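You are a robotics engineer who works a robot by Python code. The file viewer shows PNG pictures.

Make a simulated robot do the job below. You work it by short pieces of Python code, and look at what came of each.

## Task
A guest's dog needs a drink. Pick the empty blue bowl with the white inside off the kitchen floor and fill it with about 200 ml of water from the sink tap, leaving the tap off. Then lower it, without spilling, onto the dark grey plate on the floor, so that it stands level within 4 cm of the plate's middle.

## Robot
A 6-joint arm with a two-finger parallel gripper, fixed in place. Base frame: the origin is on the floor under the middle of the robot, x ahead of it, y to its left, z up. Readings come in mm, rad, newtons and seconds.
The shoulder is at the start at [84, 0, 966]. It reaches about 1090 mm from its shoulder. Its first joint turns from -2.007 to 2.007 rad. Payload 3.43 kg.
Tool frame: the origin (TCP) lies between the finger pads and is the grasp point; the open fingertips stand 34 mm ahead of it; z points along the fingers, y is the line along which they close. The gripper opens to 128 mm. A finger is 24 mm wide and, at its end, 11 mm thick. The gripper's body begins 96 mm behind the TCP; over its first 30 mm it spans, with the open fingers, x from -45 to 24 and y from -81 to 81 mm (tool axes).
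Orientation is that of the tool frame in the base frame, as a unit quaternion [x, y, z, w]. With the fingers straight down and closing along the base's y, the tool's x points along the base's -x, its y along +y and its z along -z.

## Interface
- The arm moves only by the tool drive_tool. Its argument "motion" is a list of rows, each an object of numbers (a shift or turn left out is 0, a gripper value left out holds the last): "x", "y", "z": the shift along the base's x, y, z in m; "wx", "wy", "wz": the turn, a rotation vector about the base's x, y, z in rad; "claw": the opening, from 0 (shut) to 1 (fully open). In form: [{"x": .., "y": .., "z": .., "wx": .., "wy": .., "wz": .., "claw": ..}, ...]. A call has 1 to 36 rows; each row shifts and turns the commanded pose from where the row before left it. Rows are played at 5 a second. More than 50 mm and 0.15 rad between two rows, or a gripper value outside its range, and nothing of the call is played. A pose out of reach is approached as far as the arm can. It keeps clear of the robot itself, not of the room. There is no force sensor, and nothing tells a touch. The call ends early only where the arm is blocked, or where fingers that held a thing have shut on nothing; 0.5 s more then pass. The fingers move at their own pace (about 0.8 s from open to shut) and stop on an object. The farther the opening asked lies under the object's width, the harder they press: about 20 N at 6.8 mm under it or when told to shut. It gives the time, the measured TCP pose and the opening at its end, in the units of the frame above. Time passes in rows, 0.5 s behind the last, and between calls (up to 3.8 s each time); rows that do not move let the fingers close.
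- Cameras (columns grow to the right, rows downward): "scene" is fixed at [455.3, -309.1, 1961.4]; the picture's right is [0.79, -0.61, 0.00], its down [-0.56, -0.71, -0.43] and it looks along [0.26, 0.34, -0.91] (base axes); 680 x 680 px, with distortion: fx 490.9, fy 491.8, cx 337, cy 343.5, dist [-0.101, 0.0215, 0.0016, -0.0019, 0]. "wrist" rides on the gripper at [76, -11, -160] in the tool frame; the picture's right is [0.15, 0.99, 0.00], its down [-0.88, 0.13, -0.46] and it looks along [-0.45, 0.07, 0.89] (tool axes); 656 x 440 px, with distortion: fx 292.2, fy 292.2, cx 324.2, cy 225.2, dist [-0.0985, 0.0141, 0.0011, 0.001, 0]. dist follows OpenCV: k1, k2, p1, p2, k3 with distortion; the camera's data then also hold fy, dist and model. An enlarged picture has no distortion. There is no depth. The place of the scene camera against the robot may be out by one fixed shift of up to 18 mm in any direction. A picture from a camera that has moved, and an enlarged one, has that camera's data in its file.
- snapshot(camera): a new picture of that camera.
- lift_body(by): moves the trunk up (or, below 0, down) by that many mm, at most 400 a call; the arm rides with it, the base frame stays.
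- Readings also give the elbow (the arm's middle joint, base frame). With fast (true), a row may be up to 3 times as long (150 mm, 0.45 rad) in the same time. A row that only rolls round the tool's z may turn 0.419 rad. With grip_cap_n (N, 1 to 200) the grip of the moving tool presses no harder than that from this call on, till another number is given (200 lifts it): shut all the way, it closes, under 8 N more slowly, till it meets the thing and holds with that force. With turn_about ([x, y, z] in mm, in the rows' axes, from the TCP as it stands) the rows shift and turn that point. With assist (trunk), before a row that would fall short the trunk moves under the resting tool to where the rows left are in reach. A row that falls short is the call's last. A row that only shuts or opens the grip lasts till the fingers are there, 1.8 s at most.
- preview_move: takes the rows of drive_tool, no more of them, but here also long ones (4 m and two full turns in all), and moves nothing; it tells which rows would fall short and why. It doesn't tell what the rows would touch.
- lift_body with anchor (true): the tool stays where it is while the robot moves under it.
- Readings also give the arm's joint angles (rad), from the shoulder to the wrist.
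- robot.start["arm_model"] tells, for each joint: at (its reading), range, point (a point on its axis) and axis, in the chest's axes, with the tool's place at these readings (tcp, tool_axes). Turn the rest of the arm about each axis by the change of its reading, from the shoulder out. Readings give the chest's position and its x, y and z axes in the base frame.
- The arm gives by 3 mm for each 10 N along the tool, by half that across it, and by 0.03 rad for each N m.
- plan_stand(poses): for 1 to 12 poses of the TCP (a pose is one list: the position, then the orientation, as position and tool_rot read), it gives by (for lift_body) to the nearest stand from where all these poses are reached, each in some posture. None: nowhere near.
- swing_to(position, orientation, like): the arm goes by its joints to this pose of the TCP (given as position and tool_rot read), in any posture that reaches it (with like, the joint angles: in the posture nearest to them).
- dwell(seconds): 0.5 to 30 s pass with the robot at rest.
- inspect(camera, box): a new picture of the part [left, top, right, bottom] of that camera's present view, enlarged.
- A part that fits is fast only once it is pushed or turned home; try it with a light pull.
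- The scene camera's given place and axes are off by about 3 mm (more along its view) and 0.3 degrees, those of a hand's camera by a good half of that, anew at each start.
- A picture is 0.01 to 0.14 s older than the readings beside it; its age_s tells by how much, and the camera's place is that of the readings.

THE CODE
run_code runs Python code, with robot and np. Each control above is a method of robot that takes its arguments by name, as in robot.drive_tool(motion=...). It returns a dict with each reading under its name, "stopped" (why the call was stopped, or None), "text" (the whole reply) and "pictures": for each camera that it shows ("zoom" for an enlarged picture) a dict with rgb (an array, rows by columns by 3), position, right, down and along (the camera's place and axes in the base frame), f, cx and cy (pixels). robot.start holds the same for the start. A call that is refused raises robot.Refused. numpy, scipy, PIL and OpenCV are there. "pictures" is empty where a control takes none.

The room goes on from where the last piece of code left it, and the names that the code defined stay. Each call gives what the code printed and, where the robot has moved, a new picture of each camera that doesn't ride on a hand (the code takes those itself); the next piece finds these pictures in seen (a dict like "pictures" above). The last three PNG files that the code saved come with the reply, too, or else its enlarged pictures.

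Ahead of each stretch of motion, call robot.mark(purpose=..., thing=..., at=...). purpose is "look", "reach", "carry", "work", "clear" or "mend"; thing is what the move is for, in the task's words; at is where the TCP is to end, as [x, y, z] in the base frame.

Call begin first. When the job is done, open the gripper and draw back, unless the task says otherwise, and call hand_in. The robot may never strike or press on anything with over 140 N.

Request:
begin()

```text
The code runs in /workdir/runs/start0.
t: 0.0
position: [423.9, -113.6, 1182.6]
tool_rot: [0.0, 1.0, 0.0, 0.0]
gripper_width: 127.9
joint angles: [0.323, -0.244, 0.0, 1.792, 0.0, 1.593, -0.323]
elbow: [28.2, 17.6, 1386.5]
trunk travel left (down, up): [-481.0, 309.0]
chest position: [83.3, 0.1, 965.7]
chest axes: [[1.0, 0.0, 0.0], [0.0, 1.0, 0.0], [0.0, 0.0, 1.0]]
at 0 s; pictures: scene
```

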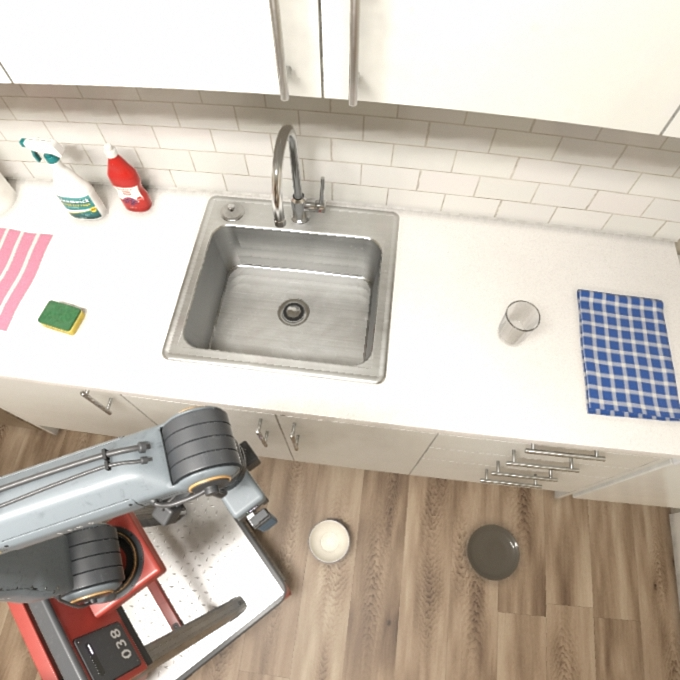

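```python
import json
print({k:v for k,v in robot.start.items() if k!='pictures'})
p=robot.start['pictures']['scene']
print({k:v for k,v in p.items() if k!='rgb'})
from PIL import Image
r=robot.inspect(camera='scene',box=[270,480,390,600]); Image.fromarray(r['pictures']['zoom']['rgb']).save('a.png'); zb=r['pictures']['zoom']
print({k:v for k,v in zb.items() if k!='rgb'})
r=robot.inspect(camera='scene',box=[230,110,370,250]); Image.fromarray(r['pictures']['zoom']['rgb']).save('b.png'); zt=r['pictures']['zoom']
r=robot.snapshot(camera='wrist'); w0=r['pictures']['wrist']; Image.fromarray(w0['rgb']).save('c.png')
print({k:v for k,v in w0.items() if k!='rgb'})
```

```text
{'stopped': None, 'text': 't: 0.0\nposition: [423.9, -113.6, 1182.6]\ntool_rot: [0.0, 1.0, 0.0, 0.0]\ngripper_width: 127.9\njoint angles: [0.323, -0.244, 0.0, 1.792, 0.0, 1.593, -0.323]\nelbow: [28.2, 17.6, 1386.5]\ntrunk travel left (down, up): [-481.0, 309.0]\nchest position: [83.3, 0.1, 965.7]\nchest axes: [[1.0, 0.0, 0.0], [0.0, 1.0, 0.0], [0.0, 0.0, 1.0]]', 't': 0.0, 'position': [423.9, -113.6, 1182.6], 'tool_rot': [0.0, 1.0, 0.0, 0.0], 'gripper_width': 127.9, 'joint angles': [0.323, -0.244, 0.0, 1.792, 0.0, 1.593, -0.323], 'elbow': [28.2, 17.6, 1386.5], 'trunk travel left (down, up)': [-481.0, 309.0], 'chest position': [83.3, 0.1, 965.7], 'chest axes': [[1.0, 0.0, 0.0], [0.0, 1.0, 0.0], [0.0, 0.0, 1.0]], 'arm_model': {'at': [0.32306, -0.24347, 0.0, 1.79228, 0.0, 1.59261, -0.32323], 'range': [[-1.95477, 1.95477], [-0.31416, 2.70526], [0.0, 0.0], [0.03491, 2.56563], [-2.86234, 2.86234], [-2.00713, 2.00713], [-3.00197, 3.00197]], 'point': [[0.0, 0.0, -99.9], [0.0, 0.0, 0.1], [-28.8, 9.6, 122.4], [-58.2, 19.5, 417.6], [68.3, -22.9, 461.6], [339.1, -113.5, 467.9], [339.1, -113.5, 397.9]], 'axis': [[0.0, 0.0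, -1.0], [0.3175, 0.9483, 0.0], [0.0, 0.0, 0.0], [0.3175, 0.9483, 0.0], [0.948, -0.3174, 0.022], [0.3175, 0.9483, 0.0], [0.0001, -0.0001, -1.0]], 'slides': [False, False, False, False, False, False, False], 'tcp': [339.1, -113.6, 216.9], 'tool_axes': [[-1.0, 0.0, -0.0001], [0.0, 1.0, -0.0001], [0.0001, -0.0001, -1.0]]}}
{'position': array([ 455.3, -309.1, 1961.4]), 'right': array([ 0.7888, -0.6147,  0.    ]), 'down': array([-0.5563, -0.7138, -0.4254]), 'along': array([ 0.2615,  0.3356, -0.905 ]), 'f': 490.9, 'cx': 337.0, 'cy': 343.5, 'fy': 491.8, 'dist': array([-0.101 ,  0.0215,  0.0016, -0.0019,  0.    ]), 'model': 'radial', 'age_s': 0.08}
{'position': array([ 455.3, -309.1, 1961.4]), 'right': array([ 0.7888, -0.6147,  0.    ]), 'down': array([-0.5563, -0.7138, -0.4254]), 'along': array([ 0.2615,  0.3356, -0.905 ]), 'f': 2653.4, 'cx': 377.1, 'cy': -741.3, 'age_s': 0.08}
{'position': array([ 348.3, -122.9, 1340.4]), 'right': array([-0.146 ,  0.9893, -0.002 ]), 'down': array([0.8806, 0.1308, 0.4554]), 'along': array([ 0.4507,  0.0647, -0.8903]), 'f': 292.2, 'cx': 324.2, 'cy': 225.2, 'fy': 292.2, 'dist': array([-0.0985,  0.0141,  0.0011,  0.001 ,  0.    ]), 'model': 'radial', 'age_s': 0.043}
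at 0 s; pictures: a.png, b.png, c.png
```

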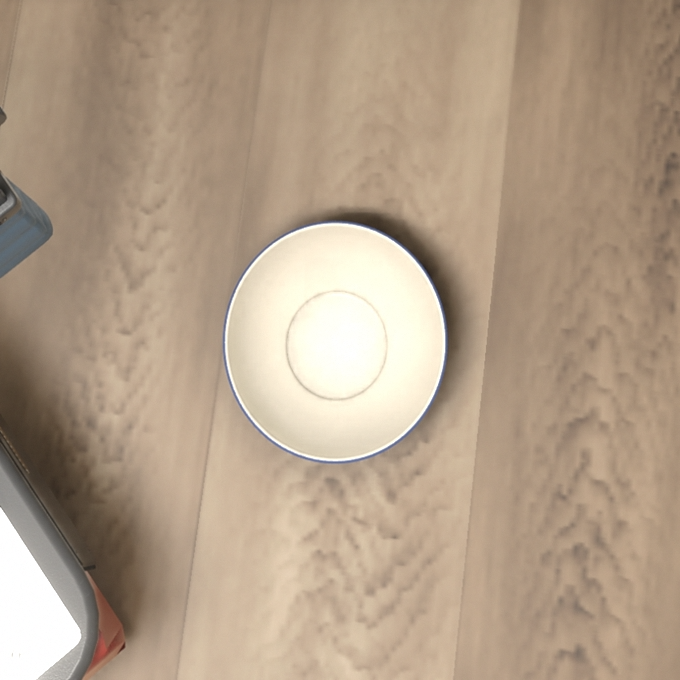

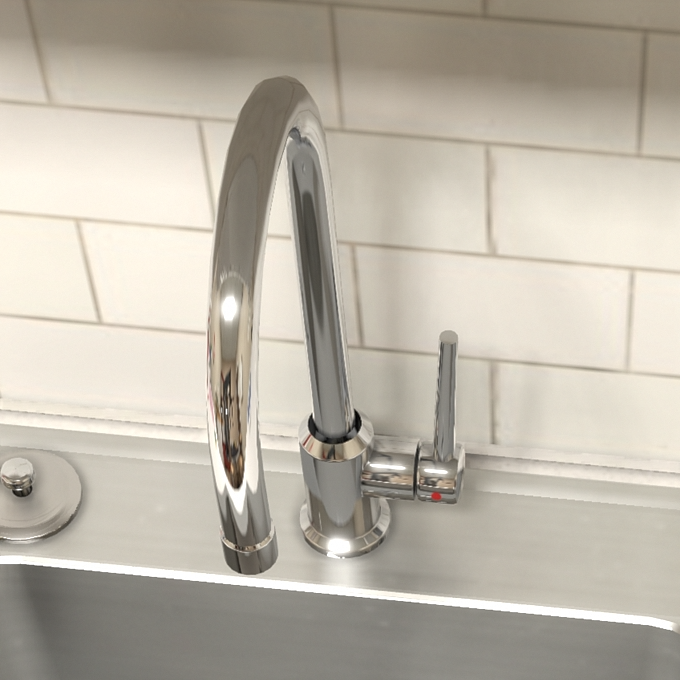

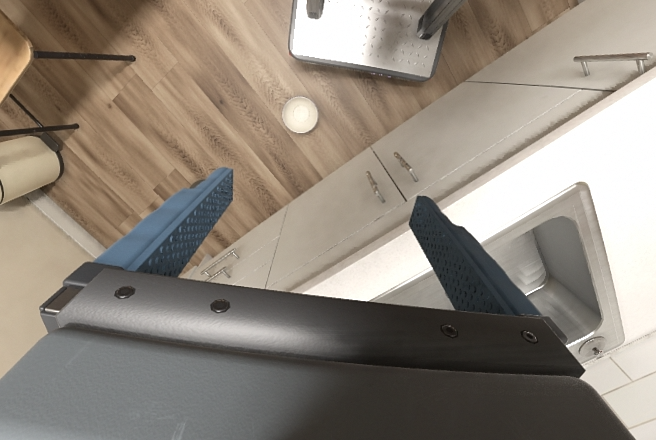

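```python
import cv2
from scipy.spatial.transform import Rotation as Rot
from scipy.optimize import least_squares
np.set_printoptions(precision=3,suppress=True,linewidth=150)
def KK(p):
    return np.array([[p['f'],0,p['cx']],[0,p.get('fy',p['f']),p['cy']],[0,0,1.]]), np.array(p.get('dist',np.zeros(5)),float)
def RR(p):
    R=np.array([p['right'],p['down'],p['along']],float); u,s,v=np.linalg.svd(R); return u@v
def ray(p,uv):
    K,d=KK(p)
    n=cv2.undistortPointsIter(np.array(uv,float).reshape(1,1,2),K,d,None,None,(3,100,1e-10)).ravel()
    v=RR(p).T@np.array([n[0],n[1],1]); return np.array(p['position'],float),v/np.linalg.norm(v)
def onz(p,uv,z):
    o,v=ray(p,uv); return o+v*(z-o[2])/v[2]
def proj(p,P):
    K,d=KK(p); P=np.array(P,float).reshape(-1,3)
    Q=(P-np.array(p['position']))@RR(p).T
    return cv2.projectPoints(Q,np.zeros(3),np.zeros(3),K,d)[0].reshape(-1,2)
def tri(*obs):
    A=np.zeros((3,3));b=np.zeros(3);rs=[]
    for p,uv in obs:
        o,v=ray(p,uv);M=np.eye(3)-np.outer(v,v);A+=M;b+=M@o;rs.append((o,M))
    X=np.linalg.solve(A,b); return X,[round(float(np.linalg.norm(M@(X-o))),1) for o,M in rs]
def zoom(cam,box,fn=None):
    z=robot.inspect(camera=cam,box=box)['pictures']['zoom']
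    if fn: Image.fromarray(z['rgb']).save(fn)
    return z
s0=robot.start['pictures']['scene']
zs=zoom('scene',[150,160,410,420],'a.png')
zw=zoom('wrist',[440,160,656,376],'b.png')
zwb=zoom('wrist',[245,78,355,152],'c.png')
print(zw['rgb'].shape,zwb['rgb'].shape)
print(tri((s0,(329.5,541)),(w0,(300,115))))
print(onz(s0,(493,552),10))
for uv in [(289,594),(410,475),(560,497),(270,457)]: print(uv,onz(s0,uv,0),onz(s0,uv,100),onz(s0,uv,250))
```

```text
(444, 656, 3) (444, 656, 3)
(array([ 499.201, -209.858,   34.15 ]), [3.9, 3.9])
[ 951.884 -625.382   10.   ]
(289, 594) [ 268.316 -266.666    0.   ] [ 277.849 -268.829  100.   ] [ 292.149 -272.074  250.   ]
(410, 475) [ 897.661 -211.593    0.   ] [ 875.108 -216.565  100.   ] [ 841.278 -224.022  250.   ]
(560, 497) [1307.994 -652.949    0.   ] [1264.52  -635.419  100.   ] [1199.31  -609.122  250.   ]
(270, 457) [502.618 187.728   0.   ] [500.205 162.398 100.   ] [496.587 124.403 250.   ]
at 0 s; pictures: a.png, b.png, c.png
```

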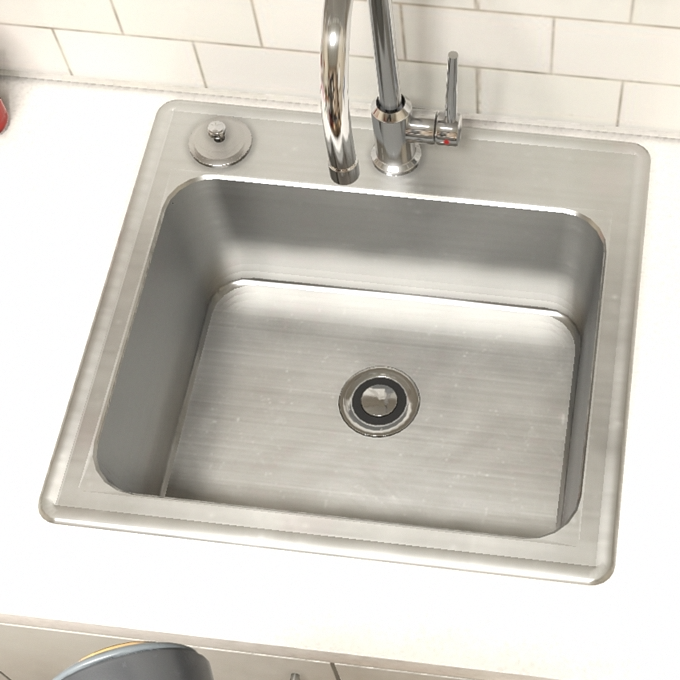

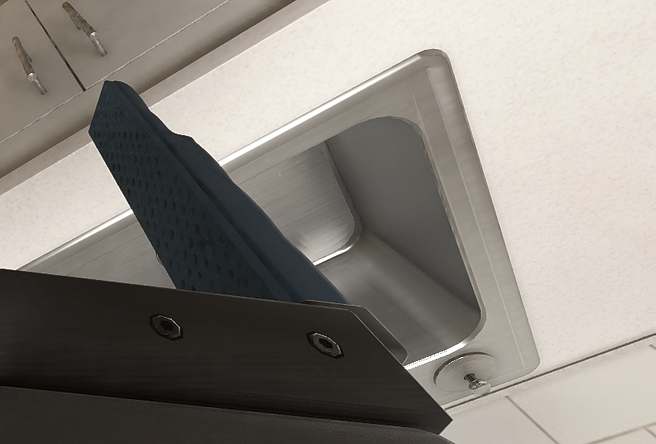

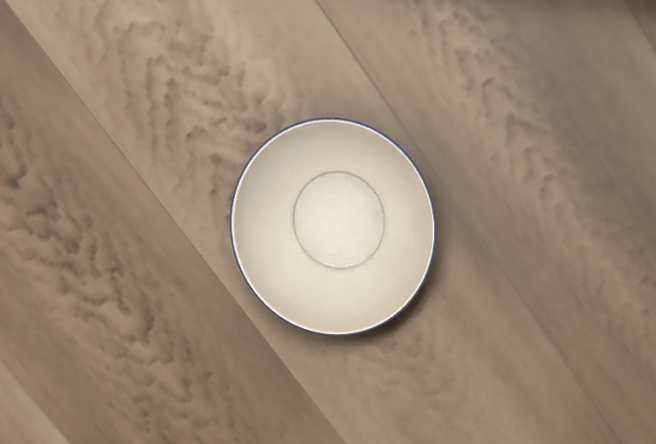

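```python
print('FL',tri((zs,(43,515)),(zw,(443,53))))
print('BL',tri((zs,(163,103)),(zw,(538,368))))
print('knob',tri((zs,(216,127)),(zw,(483,386))))
print('floor BL',tri((zs,(222,289)),(zw,(358,240))))
print('bowl rim c',tri((zb,(335.5,342)),(zwb,(334,226.5))))
print('bowl in c',tri((zb,(336.5,345)),(zwb,(338.5,220))))
for z in (50,60,70):
    print(z,np.linalg.norm(onz(zb,(223.5,342),z)-onz(zb,(448,342),z)),np.linalg.norm(onz(zwb,(230.5,226),z)-onz(zwb,(438,226),z)),onz(zb,(335.5,342),z),onz(zwb,(334,226.5),z))
for z in (900,):
  for n,uv in dict(FL=(43,515),FR=(610,581),BR=(648,147),BL=(163,103),tap=(396,160),iFL=(105,483),iFR=(570,527),iBR=(597,223),iBL=(176,188)).items(): print(n,onz(zs,uv,z))
  for uv in [(0,376),(280,412),(440,431),(680,456),(400,208),(600,233)]: print(uv,onz(s0,uv,z))
zp=zoom('scene',[435,495,555,615],'a.png')
zc=zoom('scene',[200,380,680,680],'b.png')
```

```text
FL (array([416.855, 279.029, 956.424]), [0.3, 0.3])
BL (array([753.204, 635.366, 930.814]), [1.1, 1.1])
knob (array([773.433, 560.421, 947.791]), [0.8, 0.8])
floor BL (array([705.635, 500.033, 783.979]), [0.2, 0.2])
bowl rim c (array([ 498.376, -209.454,   22.85 ]), [4.6, 4.6])
bowl in c (array([ 498.56 , -209.269,  -22.505]), [4.5, 4.5])
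50 149.9244032511069 152.70307760372035 [ 494.3   -213.804   50.   ] [ 498.753 -204.759   50.   ]
60 149.14003366205637 151.51969975496243 [ 494.096 -214.303   60.   ] [ 497.587 -204.125   60.   ]
70 148.3556640730059 150.33632190620455 [ 493.892 -214.802   70.   ] [ 496.421 -203.49    70.   ]
FL [414.952 311.886 900.   ]
FR [786.691 -60.298 900.   ]
BR [1139.287  293.015  900.   ]
BL [761.379 664.534 900.   ]
tap [915.976 444.85  900.   ]
iFL [476.931 305.046 900.   ]
iFR [791.907   2.823 900.   ]
iBR [1032.053  250.219  900.   ]
iBL [711.403 557.298 900.   ]
(0, 376) [ 66.829 517.596 900.   ]
(280, 412) [556.659  29.29  900.   ]
(440, 431) [ 810.887 -225.197  900.   ]
(680, 456) [1205.088 -616.712  900.   ]
(400, 208) [1155.729  304.486  900.   ]
(600, 233) [1550.209  -98.053  900.   ]
at 0 s; pictures: a.png, b.png
```

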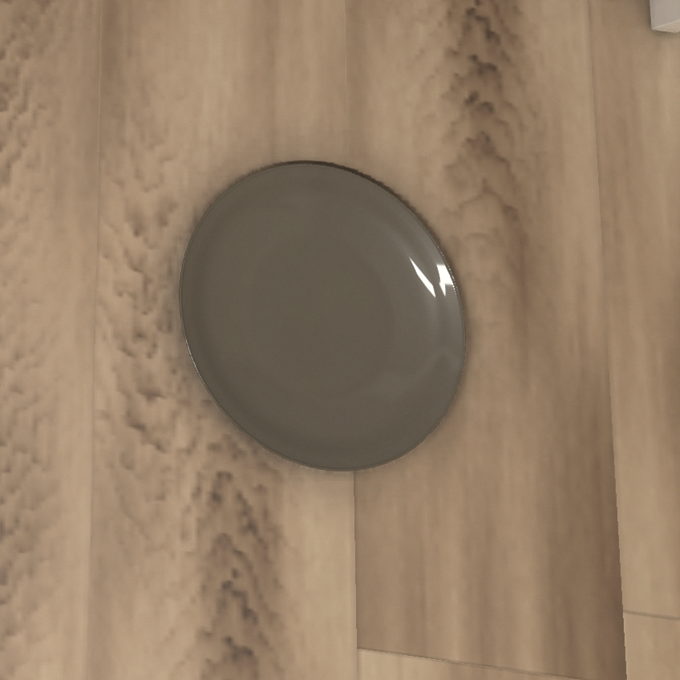

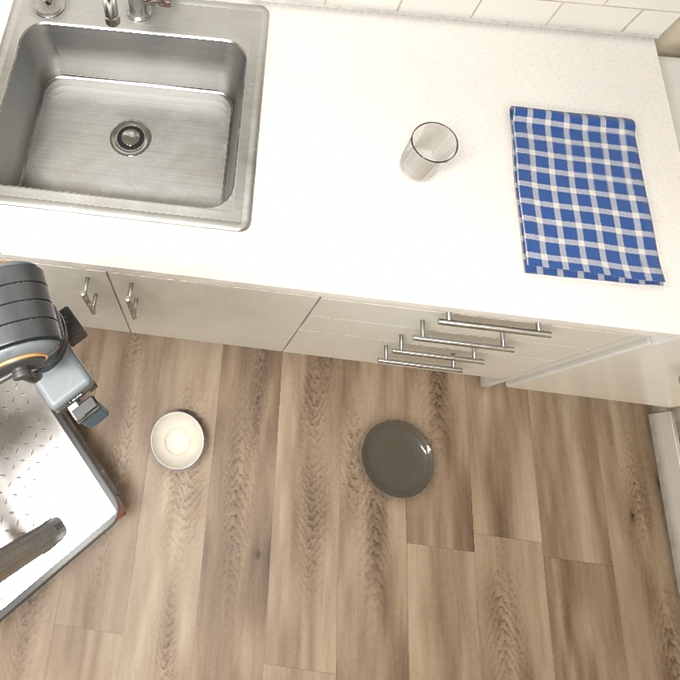

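```python
U=np.array([1,-1,0])/2**.5; N=np.array([1,1,0])/2**.5; Z=np.array([0,0,1.])
def unz(P): P=np.array(P); return np.array([P@U,P@N,P[2]])
def rimpose(c,az,tilt,r=65,sgn=1):
    # az: direction from grip point toward the bowl's centre (deg); tilt: fingers lean toward the centre
    a=np.radians(az);t=np.radians(tilt); d=np.array([np.cos(a),np.sin(a),0])
    z=d*np.sin(t)-Z*np.cos(t); y=sgn*(d*np.cos(t)+Z*np.sin(t)); x=np.cross(y,z)
    return np.array(c,float)-d*r, Rot.from_matrix(np.c_[x,y,z])
def PL(p,R): return [float(v) for v in p]+[float(v) for v in R.as_quat()]
pc=onz(zp,(322.5,316),20); print(pc, np.linalg.norm(onz(zp,(180,300),20)-onz(zp,(466,330),20)))
for tilt in (0,15,25,35,45):
  for az in (-36,):
    for sgn in (1,-1):
        p,R=rimpose([pc[0],pc[1],60],az,tilt,sgn=sgn)
        r=robot.plan_stand(poses=[PL(p,R)]); print(tilt,az,sgn,r['text'][:300])
```

```text
[ 949.874 -625.949   20.   ] 198.82448608152455
0 -36 1 by: None
0 -36 -1 by: None
15 -36 1 by: None
15 -36 -1 by: None
25 -36 1 by: None
25 -36 -1 by: None
35 -36 1 by: None
35 -36 -1 by: None
45 -36 1 by: None
45 -36 -1 by: None
at 0 s; pictures: scene
```

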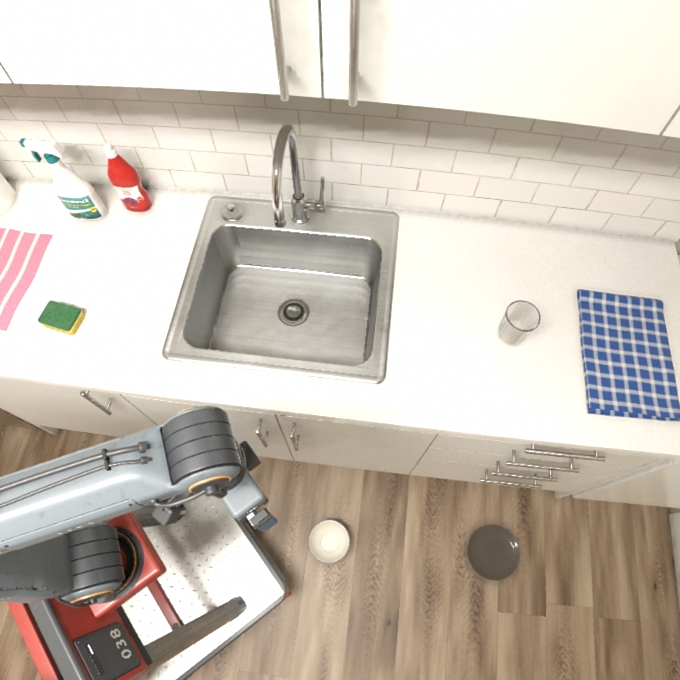

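```python
for tilt in (0,20,30,40,50,60,70,80):
    out=[]
    for r_ in (65,85,105,125,150,200,250):
        p,R=rimpose([pc[0],pc[1],60],-36,tilt,r=r_)
        r=robot.plan_stand(poses=[PL(p,R)]); out.append(r.get('by'))
    print(tilt,out)
print(r)
for tilt in (0,20,30,40,50,60,70):
    out=[]
    for az in (-180,-135,-90,-60,-27,0,45,90,135):
        p,R=rimpose([497,-208,45],az,tilt,r=65)
        r=robot.plan_stand(poses=[PL(p,R)]); out.append(r.get('by'))
    print('bowl',tilt,out)
```

```text
0 [None, None, None, None, None, None, -400.0]
20 [None, None, None, None, -400.0, -400.0, -400.0]
30 [None, None, None, -400.0, -400.0, -400.0, -400.0]
40 [None, -400.0, -400.0, -400.0, -400.0, -400.0, -400.0]
50 [None, -400.0, -400.0, -400.0, -400.0, -400.0, -400.0]
60 [-400.0, -400.0, -400.0, -400.0, -400.0, -400.0, -400.0]
70 [-400.0, -400.0, -400.0, -400.0, -400.0, -400.0, -400.0]
80 [None, -400.0, -400.0, -400.0, -400.0, -400.0, -400.0]
{'stopped': None, 'text': 'by: -400.0', 'by': -400.0, 'pictures': {}}
bowl 0 [-200.0, -200.0, -200.0, -200.0, -100.0, -200.0, -200.0, -200.0, -200.0]
bowl 20 [-300.0, -200.0, -200.0, -100.0, -100.0, -100.0, -200.0, -300.0, -300.0]
bowl 30 [-400.0, -300.0, -200.0, -100.0, -100.0, None, -200.0, -300.0, -400.0]
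bowl 40 [-400.0, -300.0, -200.0, -200.0, None, None, None, -400.0, -400.0]
bowl 50 [-400.0, -400.0, -200.0, -200.0, None, None, -300.0, -400.0, -400.0]
bowl 60 [-400.0, -400.0, -300.0, -200.0, None, None, -300.0, -400.0, -400.0]
bowl 70 [-400.0, -400.0, -300.0, -300.0, None, None, -400.0, -400.0, -400.0]
at 0 s; pictures: scene
```

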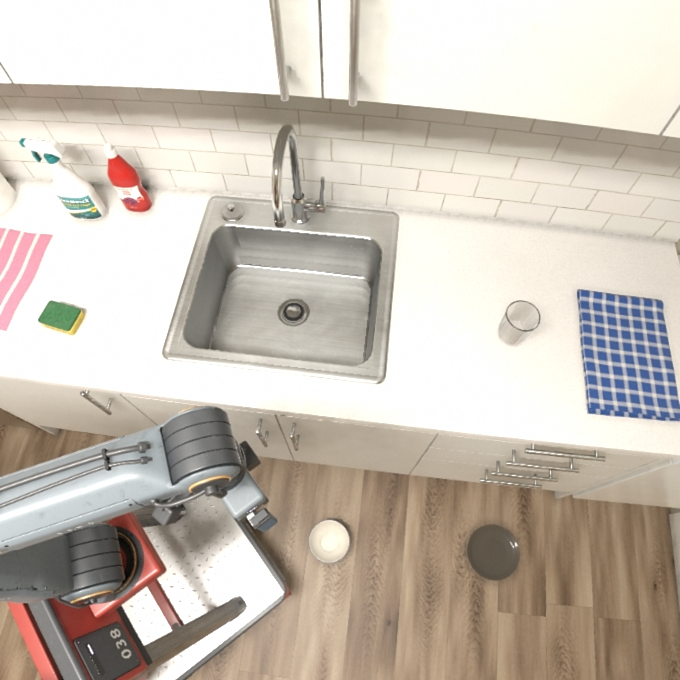

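```python
zg=zoom('scene',[180,430,300,550],'a.png')
zr=zoom('scene',[0,380,300,680],'b.png')
zw2=zoom('wrist',[250,0,490,160],'c.png')
T=np.array([423.9,-113.6,1182.6]);R0=Rot.from_quat([0,1,0,0])
for q in [(12,-64,34),(-12,-64,34),(12,-75,34),(-12,-75,34),(12,64,34),(-12,64,34),(24,-81,-96),(-45,-81,-96)]:
    P=T+R0.apply(q); print(q,proj(zg,P),proj(w0,P))
p,R=rimpose([pc[0],pc[1],60],-36,35,r=65,sgn=1)
d=(p-T)/1000; w=(R*R0.inv()).as_rotvec()
print(robot.preview_move(motion=[dict(x=d[0],y=d[1],z=d[2],wx=w[0],wy=w[1],wz=w[2])])['text'])
```

```text
(12, -64, 34) [[478.65  490.124]] [[231.633 168.682]]
(-12, -64, 34) [[547.354 436.164]] [[231.287 200.988]]
(12, -75, 34) [[500.398 522.273]] [[215.719 166.617]]
(-12, -75, 34) [[569.253 467.793]] [[216.138 199.001]]
(12, 64, 34) [[240.133 137.535]] [[414.35  194.436]]
(-12, 64, 34) [[307.058  89.116]] [[405.344 224.408]]
(24, -81, -96) [[403.714 527.48 ]] [[ 43.545 253.965]]
(-45, -81, -96) [[637.626 344.354]] [[101.165 399.087]]
would fall short: row 1 (row 1: the arm is stretched; short by 303.0 mm and 0.524 rad; the last pose is in reach with the trunk moved by -400.0 mm; with assist the robot looks for a place from which the rows are in reach)
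at 0 s; pictures: scene, a.png, b.png, c.png
```

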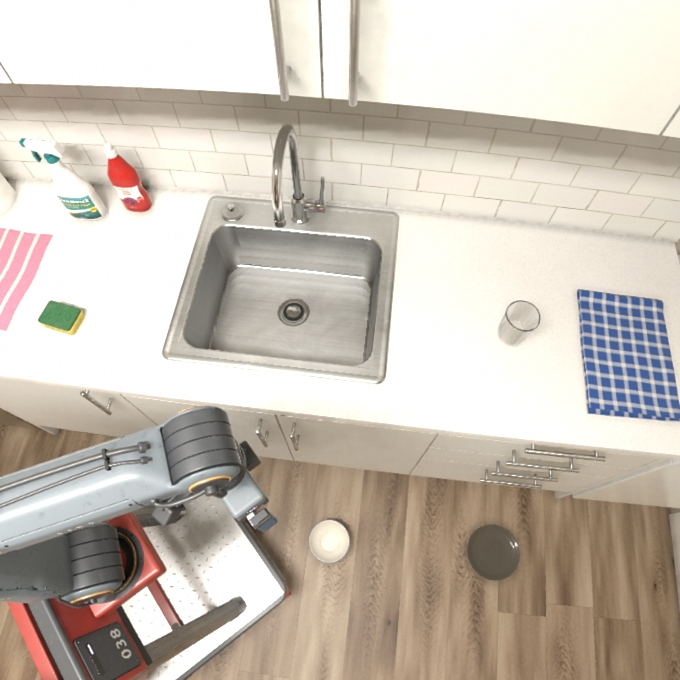

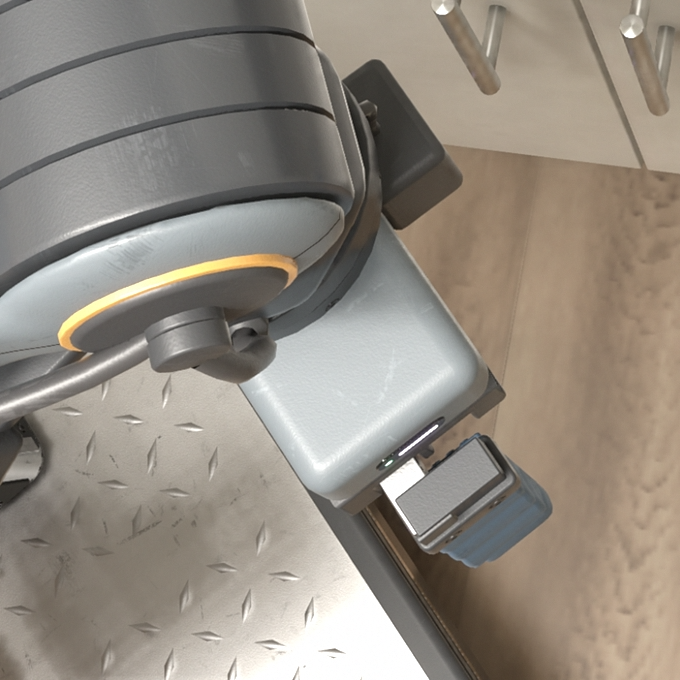

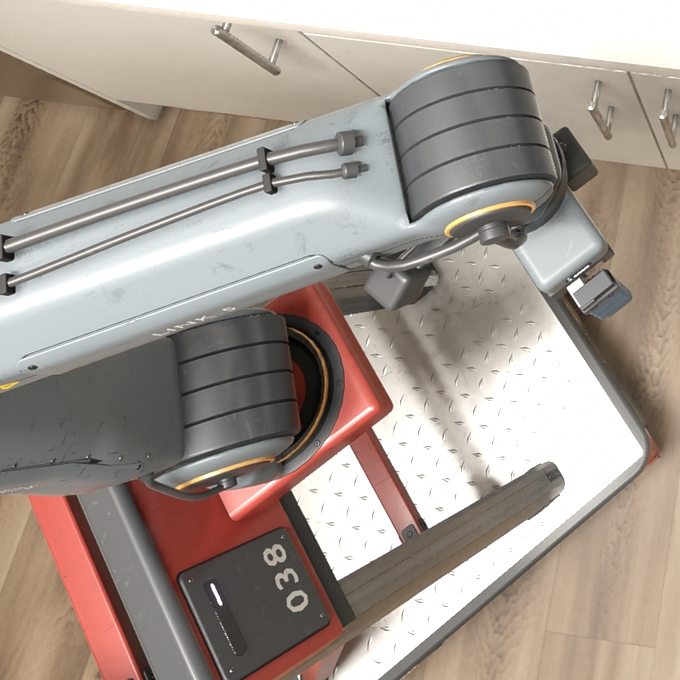

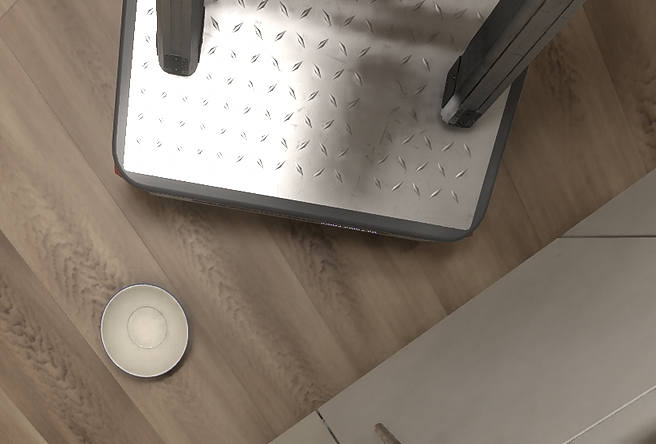

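```python
def sh(p,d):
    q=dict(p); q['position']=np.array(p['position'])+np.array(d); return q
for off in ([0,0,0],[10,7,0],[10,7,-10],[10,7,10]):
    print(off)
    for n,a,b in [('FL',(43,515),(443,53)),('BL',(163,103),(538,368)),('knob',(216,127),(483,386)),('flBL',(222,289),(358,240))]:
        X,e=tri((sh(zs,off),a),(zw,b)); print('  ',n,unz(X),e)
    X,e=tri((sh(zg,off),(446,3)),(zw,(28,77))); print('  h1',unz(X),e)
    X,e=tri((sh(zg,off),(446,3)),(zw,(103,52))); print('  h1',unz(X),e)
    X,e=tri((sh(zg,off),(631,26)),(zw,(42,92))); print('  h2',unz(X),e)
    X,e=tri((sh(zr,off),(651,457)),(zw2,(119,175))); print('  base',X,e)
off=[10,7,0]
def onu(p,uv,u):
    o,v=ray(p,uv); return o+v*(u-o@U)/(v@U)
for zc_ in (910,930):
    b=onz(sh(zt,off),(345,520),zc_); ub=b@U; print('base',unz(b))
    for n,uv in dict(out=(251,556),top=(282,95),hub=(440,478),tip=(449,337)).items(): print(n,unz(onu(sh(zt,off),uv,ub)))
    for n,uv in dict(hub=(440,478),tip=(449,337)).items():
        o,v=ray(sh(zt,off),uv); print(n,unz(o+v*(b@N-o@N)/(v@N)))
    print('drain',unz(onu(sh(zs,off),(379,401),ub)))
```

```text
[0, 0, 0]
   FL [ 97.457 492.064 956.424] [0.3, 0.3]
   BL [ 83.324 981.867 930.814] [1.1, 1.1]
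   knob [150.623 943.177 947.791] [0.8, 0.8]
   flBL [145.382 852.536 783.979] [0.2, 0.2]
  h1 [354.344 333.544 963.826] [19.1, 19.1]
  h1 [305.875 392.629 817.942] [10.5, 10.5]
  h2 [383.2   403.508 787.913] [13.1, 13.1]
  base [ 276.289 -265.008  104.375] [4.8, 4.8]
[10, 7, 0]
   FL [ 86.383 512.377 933.294] [3.2, 3.2]
   BL [  78.453 1003.806  919.45 ] [0.7, 0.7]
   knob [146.948 964.717 936.619] [2.2, 2.2]
   flBL [139.472 877.945 763.258] [0.8, 0.8]
  h1 [354.191 347.555 940.008] [23.5, 23.5]
  h1 [300.992 414.579 773.016] [8.4, 8.4]
  h2 [383.475 421.508 754.29 ] [9.9, 9.9]
  base [ 283.176 -260.35   129.123] [1.0, 1.0]
[10, 7, -10]
   FL [ 93.347 504.738 942.257] [4.6, 4.6]
   BL [ 84.173 989.871 926.026] [2.3, 2.3]
   knob [151.49  951.656 942.736] [3.7, 3.7]
   flBL [144.146 866.236 772.157] [2.4, 2.4]
  h1 [355.021 346.808 938.408] [22.0, 22.0]
  h1 [302.442 411.999 776.691] [9.8, 9.8]
  h2 [384.141 419.279 756.992] [11.2, 11.2]
  base [ 283.39  -260.628  125.472] [1.4, 1.4]
[10, 7, 10]
   FL [ 79.418 520.016 924.33 ] [1.9, 1.9]
   BL [  72.732 1017.742  912.873] [0.8, 0.8]
   knob [142.406 977.779 930.503] [0.7, 0.7]
   flBL [134.798 889.654 754.358] [0.8, 0.8]
  h1 [353.361 348.301 941.607] [24.9, 24.9]
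  h1 [299.543 417.16  769.34 ] [6.9, 6.9]
  h2 [382.808 423.737 751.588] [8.6, 8.6]
  base [ 282.963 -260.072  132.774] [0.6, 0.6]
base [336.395 972.811 910.   ]
out [ 336.395  780.318 1113.975]
top [ 336.395  936.112 1238.403]
hub [ 336.395 1300.16   569.464]
tip [ 336.395 1367.364  649.44 ]
hub [393.379 972.811 954.055]
tip [ 401.391  972.811 1062.901]
drain [336.395 771.594 734.276]
base [340.319 956.501 930.   ]
out [ 340.319  767.669 1130.095]
top [ 340.319  920.5   1252.156]
hub [ 340.319 1277.623  595.941]
tip [ 340.319 1343.549  674.396]
hub [396.218 956.501 973.217]
tip [ 404.078  956.501 1079.992]
drain [340.319 759.111 757.618]
at 0 s; pictures: none, as the robot has not moved
```

```python
from scipy.interpolate import PchipInterpolator, CubicSpline
from scipy.spatial.transform import RotationSpline, Slerp
S=dict(robot.start)
def upd(r,show=True):
    global S
    S=r
    if show: print(r['text'])
    return r
def cur(): return np.array(S['position'],float),Rot.from_quat(S['tool_rot'])
def xyz(u,n,z): return U*u+N*n+Z*z
def mkrows(wps,v=45,w=0.13,ramp=3,claw=None,start=None,nmin=2,blend=0.35):
    # wps: list of (p,R); flowing path with rounded corners, eased ends
    p0,R0=start or cur()
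    P=[p0]+[np.array(a,float) for a,_ in wps]; Rs=[R0]+[b for _,b in wps]
    L=[max(np.linalg.norm(P[i+1]-P[i])/v,(Rs[i+1]*Rs[i].inv()).magnitude()/w,1e-3) for i in range(len(wps))]
    s=np.r_[0,np.cumsum(L)]; sl=Slerp(s,Rot.concatenate(Rs)); P=np.array(P)
    lin=lambda t:np.array([np.interp(t,s,P[:,k]) for k in range(3)])
    def pos(t):
        for i in range(1,len(s)-1):
            b=blend*min(L[i-1],L[i])
            if abs(t-s[i])<b:
                q=(t-s[i]+b)/(2*b); return (1-q)**2*lin(s[i]-b)+2*q*(1-q)*P[i]+q*q*lin(s[i]+b)
        return lin(t)
    n=nmin
    while True:
        k=np.arange(n); sp=np.minimum(1,np.minimum(k+0.5,n-k-0.5)/ramp)
        if sp.sum()>=s[-1]: break
        n+=1
    t=np.clip(np.r_[0,np.cumsum(sp)]/sp.sum()*s[-1],0,s[-1])
    rows=[];c0=S['gripper_width']/128
    for i in range(n):
        d=(pos(t[i+1])-pos(t[i]))/1000; ww=(sl(t[i+1])*sl(t[i]).inv()).as_rotvec()
        row=dict(x=float(d[0]),y=float(d[1]),z=float(d[2]),wx=float(ww[0]),wy=float(ww[1]),wz=float(ww[2]))
        if claw is not None: row['claw']=float(claw)
        rows.append(row)
    return rows
def play(rows,**k):
    assert len(rows)<=36,len(rows)
    r=robot.drive_tool(motion=rows,**k); return upd(r)
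def snap(cam='wrist',fn=None):
    p=robot.snapshot(camera=cam)['pictures'][cam]
    if fn: Image.fromarray(p['rgb']).save(fn)
    return p
pg,Rg=rimpose([498,-206,50],-60,28,r=70,sgn=-1)
pre=pg-Rg.apply([0,0,1])*130
print(pre)
robot.mark(purpose='reach',thing='blue bowl',at=[float(x) for x in pre])
upd(robot.lift_body(by=-220))
w1=snap('wrist','a.png'); zb1=zoom('wrist',[220,50,370,170])
rows=mkrows([(pre,Rg)],claw=0.45)
pv=robot.preview_move(motion=rows); print(len(rows),pv)
```

```text
[432.484 -92.524 164.783]
t: 3.0
position: [453.9, -113.4, 964.0]
tool_rot: [0.0, 1.0, 0.0, 0.0]
gripper_width: 127.9
joint angles: [0.353, -0.311, 0.0, 1.845, 0.0, 1.607, -0.353]
elbow: [62.7, 29.9, 1159.6]
trunk travel left (down, up): [-261.0, 529.0]
chest position: [145.0, -0.4, 745.8]
chest axes: [[1.0, 0.0, -0.0001], [0.0, 1.0, 0.0], [0.0001, 0.0, 1.0]]
the hand was carried 31.0 mm aside
21 {'stopped': None, 'text': 'would fall short: row 2, 3, 4, 11, 12, 13, 14, 15, 16, 17, 18, 19, 20 (row 2: joint 2 at its end (1 is at the shoulder); short by 20.0 mm and 0.017 rad; another posture of the arm reaches the last pose; with assist the robot looks for a place from which the rows are in reach)', 'would fall short': 'row 2, 3, 4, 11, 12, 13, 14, 15, 16, 17, 18, 19, 20 (row 2: joint 2 at its end (1 is at the shoulder); short by 20.0 mm and 0.017 rad; another posture of the arm reaches the last pose; with assist the robot looks for a place from which the rows are in reach)', 'pictures': {}}
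at 3 s; pictures: scene, a.png
```

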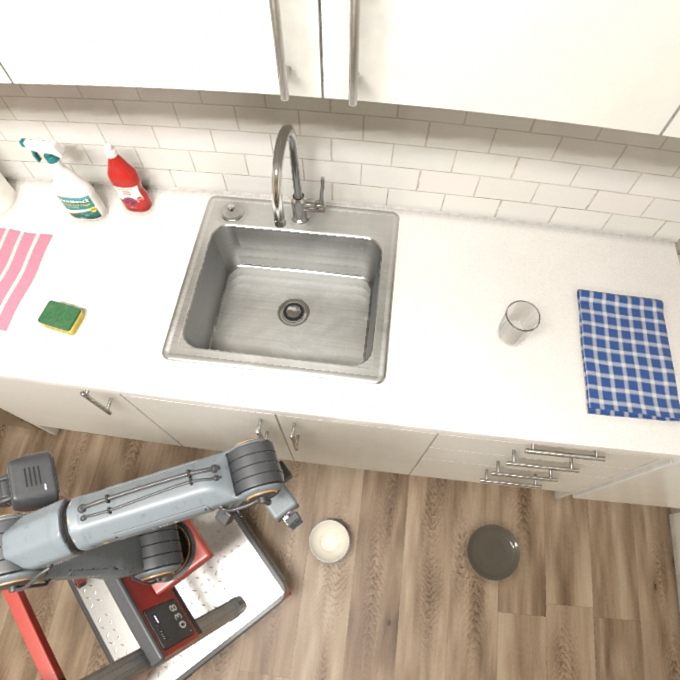

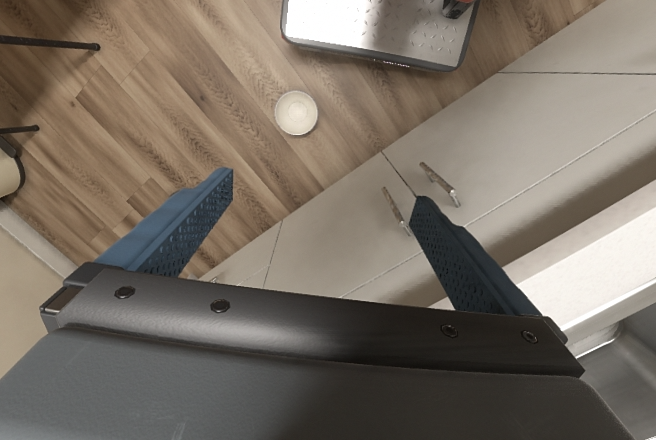

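```python
AM=robot.start['arm_model']; JI=[0,1,3,4,5,6]
def fk(q,chest):
    R=Rot.identity(); t=np.zeros(3); pts={}
    for i in range(7):
        pt=np.array(AM['point'][i]); pts[i]=R.apply(pt)+t+chest
        if i==2: continue
        ax=np.array(AM['axis'][i]); ax/=np.linalg.norm(ax)
        Ri=Rot.from_rotvec(ax*(q[i]-AM['at'][i]))
        t=t+R.apply(pt-Ri.apply(pt)); R=R*Ri
    return R.apply(AM['tcp'])+t+chest, R*Rot.from_matrix(np.array(AM['tool_axes']).T), pts
def ik(p,R,chest,q0):
    q0=np.array(q0,float)
    def f(x):
        q=q0.copy(); q[JI]=x; a,b,_=fk(q,chest); return np.r_[a-p,300*(b*R.inv()).as_rotvec()]
    s=least_squares(f,q0[JI],method='lm',max_nfev=400); q=q0.copy(); q[JI]=s.x
    rg=np.array(AM['range']); m=np.minimum(q-rg[:,0],rg[:,1]-q)[JI]
    return q,np.linalg.norm(s.fun),m.min()
def check(rows,chest=None,start=None,q=None,every=1):
    p,R=start or cur(); p=p.copy(); q=np.array(S['joint angles'] if q is None else q); chest=np.array(S['chest position'] if chest is None else chest)
    for i,r in enumerate(rows):
        p=p+1000*np.array([r['x'],r['y'],r['z']]); R=Rot.from_rotvec([r['wx'],r['wy'],r['wz']])*R
        q,e,m=ik(p,R,chest,q); pts=fk(q,chest)[2]
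        if i%every==0 or i==len(rows)-1: print(i,unz(p).round(),q[JI].round(2),'err%.1f m%.2f'%(e,m),'elb',unz(pts[3]).round(),'wr',unz(pts[5]).round())
    return q
print(fk(S['joint angles'],np.array(S['chest position']))[0])
pg,Rg=rimpose([498,-206,50],-65,28,r=70,sgn=-1)
pre=pg-Rg.apply([0,0,1])*110
p0,R0=cur(); sl=Slerp([0,1],Rot.concatenate([R0,Rg]))
rows=mkrows([([515,-190,720],sl(0.15)),([520,-200,400],sl(0.55)),(pre,Rg)],claw=0.45,blend=0.5)
check(rows); print(robot.preview_move(motion=rows)['text'])
```

```text
[ 453.603 -114.172  963.806]
0 [404. 240. 957.] [ 0.35 -0.31  1.86 -0.    1.59 -0.36] err0.0 m0.01 elb [  23.   65. 1159.] wr [ 403.  241. 1208.]
1 [412. 240. 937.] [ 0.36 -0.3   1.9  -0.01  1.54 -0.37] err0.0 m0.02 elb [  26.   68. 1159.] wr [ 410.  241. 1188.]
2 [425. 238. 904.] [ 0.38 -0.28  1.96 -0.02  1.45 -0.39] err0.0 m0.04 elb [  34.   73. 1161.] wr [ 421.  241. 1155.]
3 [441. 236. 864.] [ 0.39 -0.24  2.02 -0.03  1.34 -0.41] err0.0 m0.07 elb [  48.   79. 1164.] wr [ 435.  240. 1114.]
4 [457. 234. 823.] [ 0.41 -0.19  2.08 -0.04  1.23 -0.43] err0.0 m0.12 elb [  65.   87. 1166.] wr [ 448.  240. 1074.]
5 [471. 233. 783.] [ 0.42 -0.14  2.13 -0.05  1.12 -0.44] err0.0 m0.17 elb [  86.   96. 1167.] wr [ 459.  240. 1033.]
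6 [482. 232. 741.] [ 0.42 -0.08  2.18 -0.06  1.   -0.45] err0.0 m0.23 elb [ 109.  105. 1168.] wr [468. 240. 992.]
7 [491. 230. 700.] [ 0.43 -0.02  2.23 -0.09  0.88 -0.45] err0.0 m0.29 elb [ 134.  114. 1167.] wr [472. 241. 950.]
8 [497. 229. 657.] [ 0.42  0.05  2.27 -0.13  0.75 -0.43] err0.0 m0.29 elb [ 160.  124. 1163.] wr [473. 243. 907.]
9 [502. 229. 615.] [ 0.41  0.12  2.32 -0.18  0.62 -0.39] err0.0 m0.25 elb [ 189.  136. 1158.] wr [471. 246. 863.]
10 [503. 228. 572.] [ 0.41  0.21  2.35 -0.27  0.49 -0.31] err0.0 m0.21 elb [ 222.  150. 1148.] wr [467. 248. 819.]
11 [505. 228. 528.] [ 0.4   0.31  2.38 -0.42  0.36 -0.17] err0.0 m0.19 elb [ 257.  166. 1134.] wr [462. 250. 775.]
12 [504. 228. 486.] [ 0.38  0.41  2.39 -0.72  0.25  0.12] err0.0 m0.17 elb [ 293.  183. 1114.] wr [455. 252. 731.]
13 [499. 228. 444.] [ 0.36  0.52  2.4  -1.29  0.2   0.69] err0.0 m0.16 elb [ 327.  203. 1089.] wr [445. 255. 687.]
14 [492. 229. 402.] [ 0.34  0.64  2.41 -1.93  0.22  1.34] err0.0 m0.16 elb [ 359.  224. 1058.] wr [431. 259. 644.]
15 [481. 231. 362.] [ 0.31  0.76  2.41 -2.29  0.32  1.72] err0.0 m0.16 elb [ 386.  249. 1022.] wr [413. 263. 601.]
16 [468. 234. 322.] [ 0.27  0.89  2.4  -2.46  0.44  1.91] err0.0 m0.17 elb [407. 277. 980.] wr [391. 267. 558.]
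17 [451. 236. 283.] [ 0.21  1.01  2.38 -2.53  0.55  2.03] err0.0 m0.19 elb [421. 307. 933.] wr [367. 272. 516.]
18 [432. 240. 244.] [ 0.15  1.14  2.35 -2.55  0.65  2.11] err0.0 m0.22 elb [424. 339. 883.] wr [340. 277. 474.]
19 [412. 243. 205.] [ 0.08  1.27  2.3  -2.55  0.74  2.17] err0.0 m0.27 elb [417. 371. 832.] wr [313. 282. 432.]
20 [396. 246. 173.] [ 0.01  1.37  2.25 -2.53  0.79  2.21] err0.0 m0.32 elb [403. 396. 789.] wr [291. 286. 397.]
21 [387. 248. 154.] [-0.03  1.43  2.21 -2.51  0.81  2.23] err0.0 m0.35 elb [391. 410. 763.] wr [277. 288. 376.]
22 [383. 248. 147.] [-0.05  1.45  2.2  -2.51  0.82  2.24] err0.0 m0.36 elb [387. 414. 755.] wr [273. 288. 369.]
every row is in reach
at 3 s; pictures: scene
```

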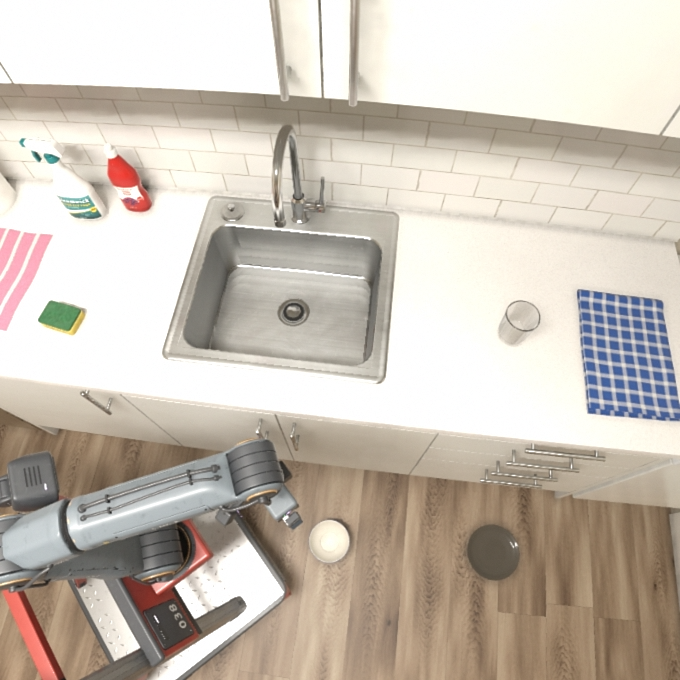

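```python
pg,Rg=rimpose([498,-206,50],65,28,r=70,sgn=1)
pre=pg-Rg.apply([0,0,1])*110
p0,R0=cur(); sl=Slerp([0,1],Rot.concatenate([R0,Rg]))
rows=mkrows([([475,-250,600],sl(0.7)),(pre,Rg)],claw=0.45,blend=0.8)
q=check(rows); print(robot.preview_move(motion=rows)['text']); print(pre)
print(ik(pg,Rg,np.array(S['chest position']),q))
```

```text
0 [403. 239. 957.] [ 0.36 -0.31  1.86  0.01  1.59 -0.36] err0.0 m0.01 elb [  22.   66. 1158.] wr [ 404.  238. 1208.]
1 [410. 235. 936.] [ 0.4  -0.3   1.9   0.03  1.54 -0.38] err0.0 m0.01 elb [  23.   70. 1159.] wr [ 413.  229. 1187.]
2 [420. 227. 901.] [ 0.45 -0.28  1.97  0.06  1.47 -0.41] err0.0 m0.03 elb [  29.   77. 1161.] wr [ 428.  214. 1152.]
3 [433. 217. 860.] [ 0.52 -0.25  2.04  0.1   1.37 -0.45] err0.0 m0.07 elb [  42.   85. 1163.] wr [ 445.  196. 1109.]
4 [445. 208. 818.] [ 0.58 -0.2   2.11  0.14  1.28 -0.5 ] err0.0 m0.11 elb [  60.   93. 1166.] wr [ 462.  178. 1066.]
5 [456. 199. 776.] [ 0.63 -0.14  2.16  0.18  1.19 -0.55] err0.0 m0.17 elb [  85.  100. 1168.] wr [ 477.  160. 1023.]
6 [466. 191. 733.] [ 0.68 -0.07  2.2   0.23  1.1  -0.61] err0.0 m0.25 elb [ 116.  104. 1168.] wr [491. 143. 978.]
7 [476. 182. 691.] [ 0.73  0.02  2.23  0.28  1.01 -0.67] err0.0 m0.33 elb [ 152.  105. 1165.] wr [504. 125. 934.]
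8 [485. 174. 648.] [ 0.77  0.11  2.25  0.34  0.93 -0.74] err0.0 m0.32 elb [ 192.  103. 1158.] wr [516. 108. 888.]
9 [493. 166. 606.] [ 0.81  0.22  2.25  0.4   0.86 -0.81] err0.0 m0.31 elb [ 234.   99. 1147.] wr [527.  91. 843.]
10 [501. 158. 563.] [ 0.84  0.33  2.25  0.45  0.78 -0.89] err0.0 m0.32 elb [ 276.   93. 1131.] wr [535.  78. 798.]
11 [507. 150. 519.] [ 0.86  0.44  2.24  0.51  0.71 -0.97] err0.0 m0.33 elb [ 317.   85. 1109.] wr [543.  67. 754.]
12 [513. 143. 476.] [ 0.89  0.55  2.21  0.57  0.66 -1.05] err0.0 m0.36 elb [ 355.   76. 1083.] wr [550.  56. 709.]
13 [519. 136. 433.] [ 0.91  0.66  2.17  0.63  0.61 -1.13] err0.0 m0.39 elb [ 391.   66. 1052.] wr [556.  46. 664.]
14 [523. 128. 389.] [ 0.93  0.77  2.13  0.69  0.57 -1.22] err0.0 m0.44 elb [ 423.   56. 1017.] wr [561.  36. 619.]
15 [527. 122. 345.] [ 0.95  0.89  2.07  0.75  0.54 -1.29] err0.0 m0.50 elb [450.  45. 979.] wr [565.  25. 574.]
16 [530. 115. 301.] [ 0.97  1.    2.    0.8   0.53 -1.36] err0.0 m0.56 elb [472.  34. 939.] wr [569.  16. 529.]
17 [533. 108. 257.] [ 0.99  1.11  1.93  0.84  0.52 -1.41] err0.0 m0.64 elb [489.  23. 896.] wr [572.   6. 483.]
18 [536. 102. 213.] [ 1.01  1.22  1.84  0.87  0.52 -1.44] err0.0 m0.73 elb [501.  13. 852.] wr [575.  -4. 437.]
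19 [538.  97. 177.] [ 1.02  1.31  1.76  0.87  0.52 -1.45] err0.0 m0.81 elb [508.   5. 815.] wr [578. -12. 399.]
20 [539.  93. 154.] [ 1.03  1.36  1.71  0.87  0.53 -1.45] err0.0 m0.86 elb [510.   1. 792.] wr [579. -17. 376.]
21 [539.  92. 147.] [ 1.03  1.38  1.69  0.87  0.53 -1.45] err0.0 m0.88 elb [510.  -1. 785.] wr [580. -18. 369.]
every row is in reach
[ 446.592 -316.245  147.124]
(array([ 0.941,  1.604,  0.   ,  1.525,  1.045,  0.495, -1.548]), np.float64(2.847709952270263e-13), np.float64(1.0134387480594542))
at 3 s; pictures: scene
```

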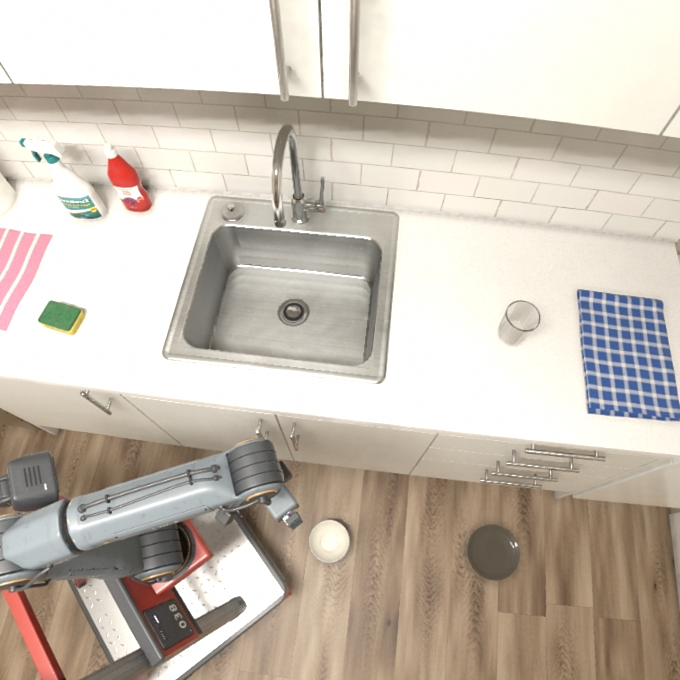

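```python
print('chair',onz(w0,(133,58),0),onz(w0,(77,126),0))
robot.mark(purpose='reach',thing='blue bowl',at=[float(x) for x in pre])
play(rows)
w2=snap('wrist','a.png')
c=proj(w2,[498,-206,40])[0]; print(c)
zb2=zoom('wrist',[int(c[0]-135),int(c[1]-95),int(c[0]+135),int(c[1]+95)],'b.png')
```

```text
chair [ 355.402 -947.255    0.   ] [  674.582 -1265.218     0.   ]
t: 7.9
position: [445.6, -317.4, 147.2]
tool_rot: [0.212, 0.947, 0.235, 0.051]
gripper_width: 56.9
joint angles: [1.035, 1.381, 0.0, 1.686, 0.86, 0.532, -1.442]
elbow: [360.1, -360.5, 787.4]
joints allow a turn about the tool's z of: [4.363, -1.571]
trunk travel left (down, up): [-261.0, 529.0]
chest position: [144.9, -0.6, 745.9]
chest axes: [[1.0, 0.0, 0.0], [0.0, 1.0, 0.0001], [0.0, -0.0001, 1.0]]
[377.434 164.803]
at 8 s; pictures: scene, a.png, b.png
```

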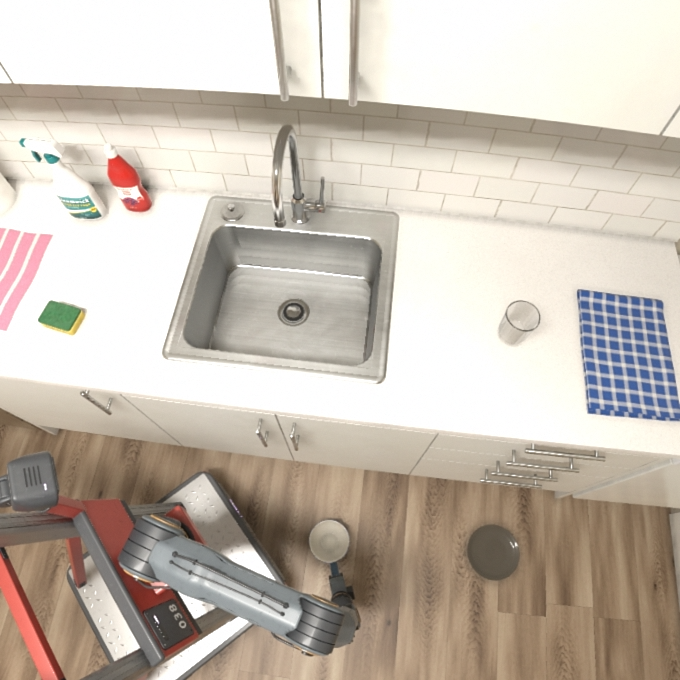

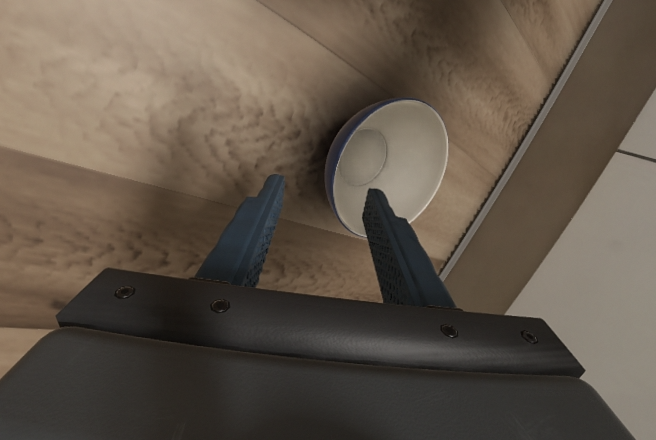

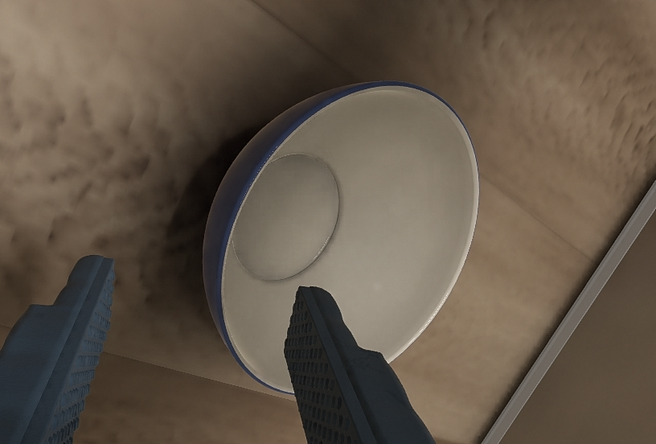

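```python
def enh(p,fn,sc=2,g=0.7,pts=None,lo=None,hi=None):
    im=p['rgb'].astype(float)
    lo=np.percentile(im,0.2) if lo is None else lo; hi=np.percentile(im,99.9) if hi is None else hi
    im=(np.clip((im-lo)/(hi-lo),0,1)**g*255).astype(np.uint8)
    im=cv2.resize(im,None,fx=sc,fy=sc,interpolation=cv2.INTER_CUBIC)
    if pts is not None:
        for uv in proj(p,pts):
            if np.all(np.abs(uv)<5000): cv2.circle(im,(int(round((uv[0]+.5)*sc-.5)),int(round((uv[1]+.5)*sc-.5))),1,(255,0,0),-1)
    Image.fromarray(im).save(fn)
za=zoom('wrist',[315,90,455,184]); zb3=zoom('wrist',[315,150,455,244])
enh(za,'a.png');enh(zb3,'b.png');enh(zb1,'c.png')
```

```text
at 8 s; pictures: a.png, b.png, c.png
```

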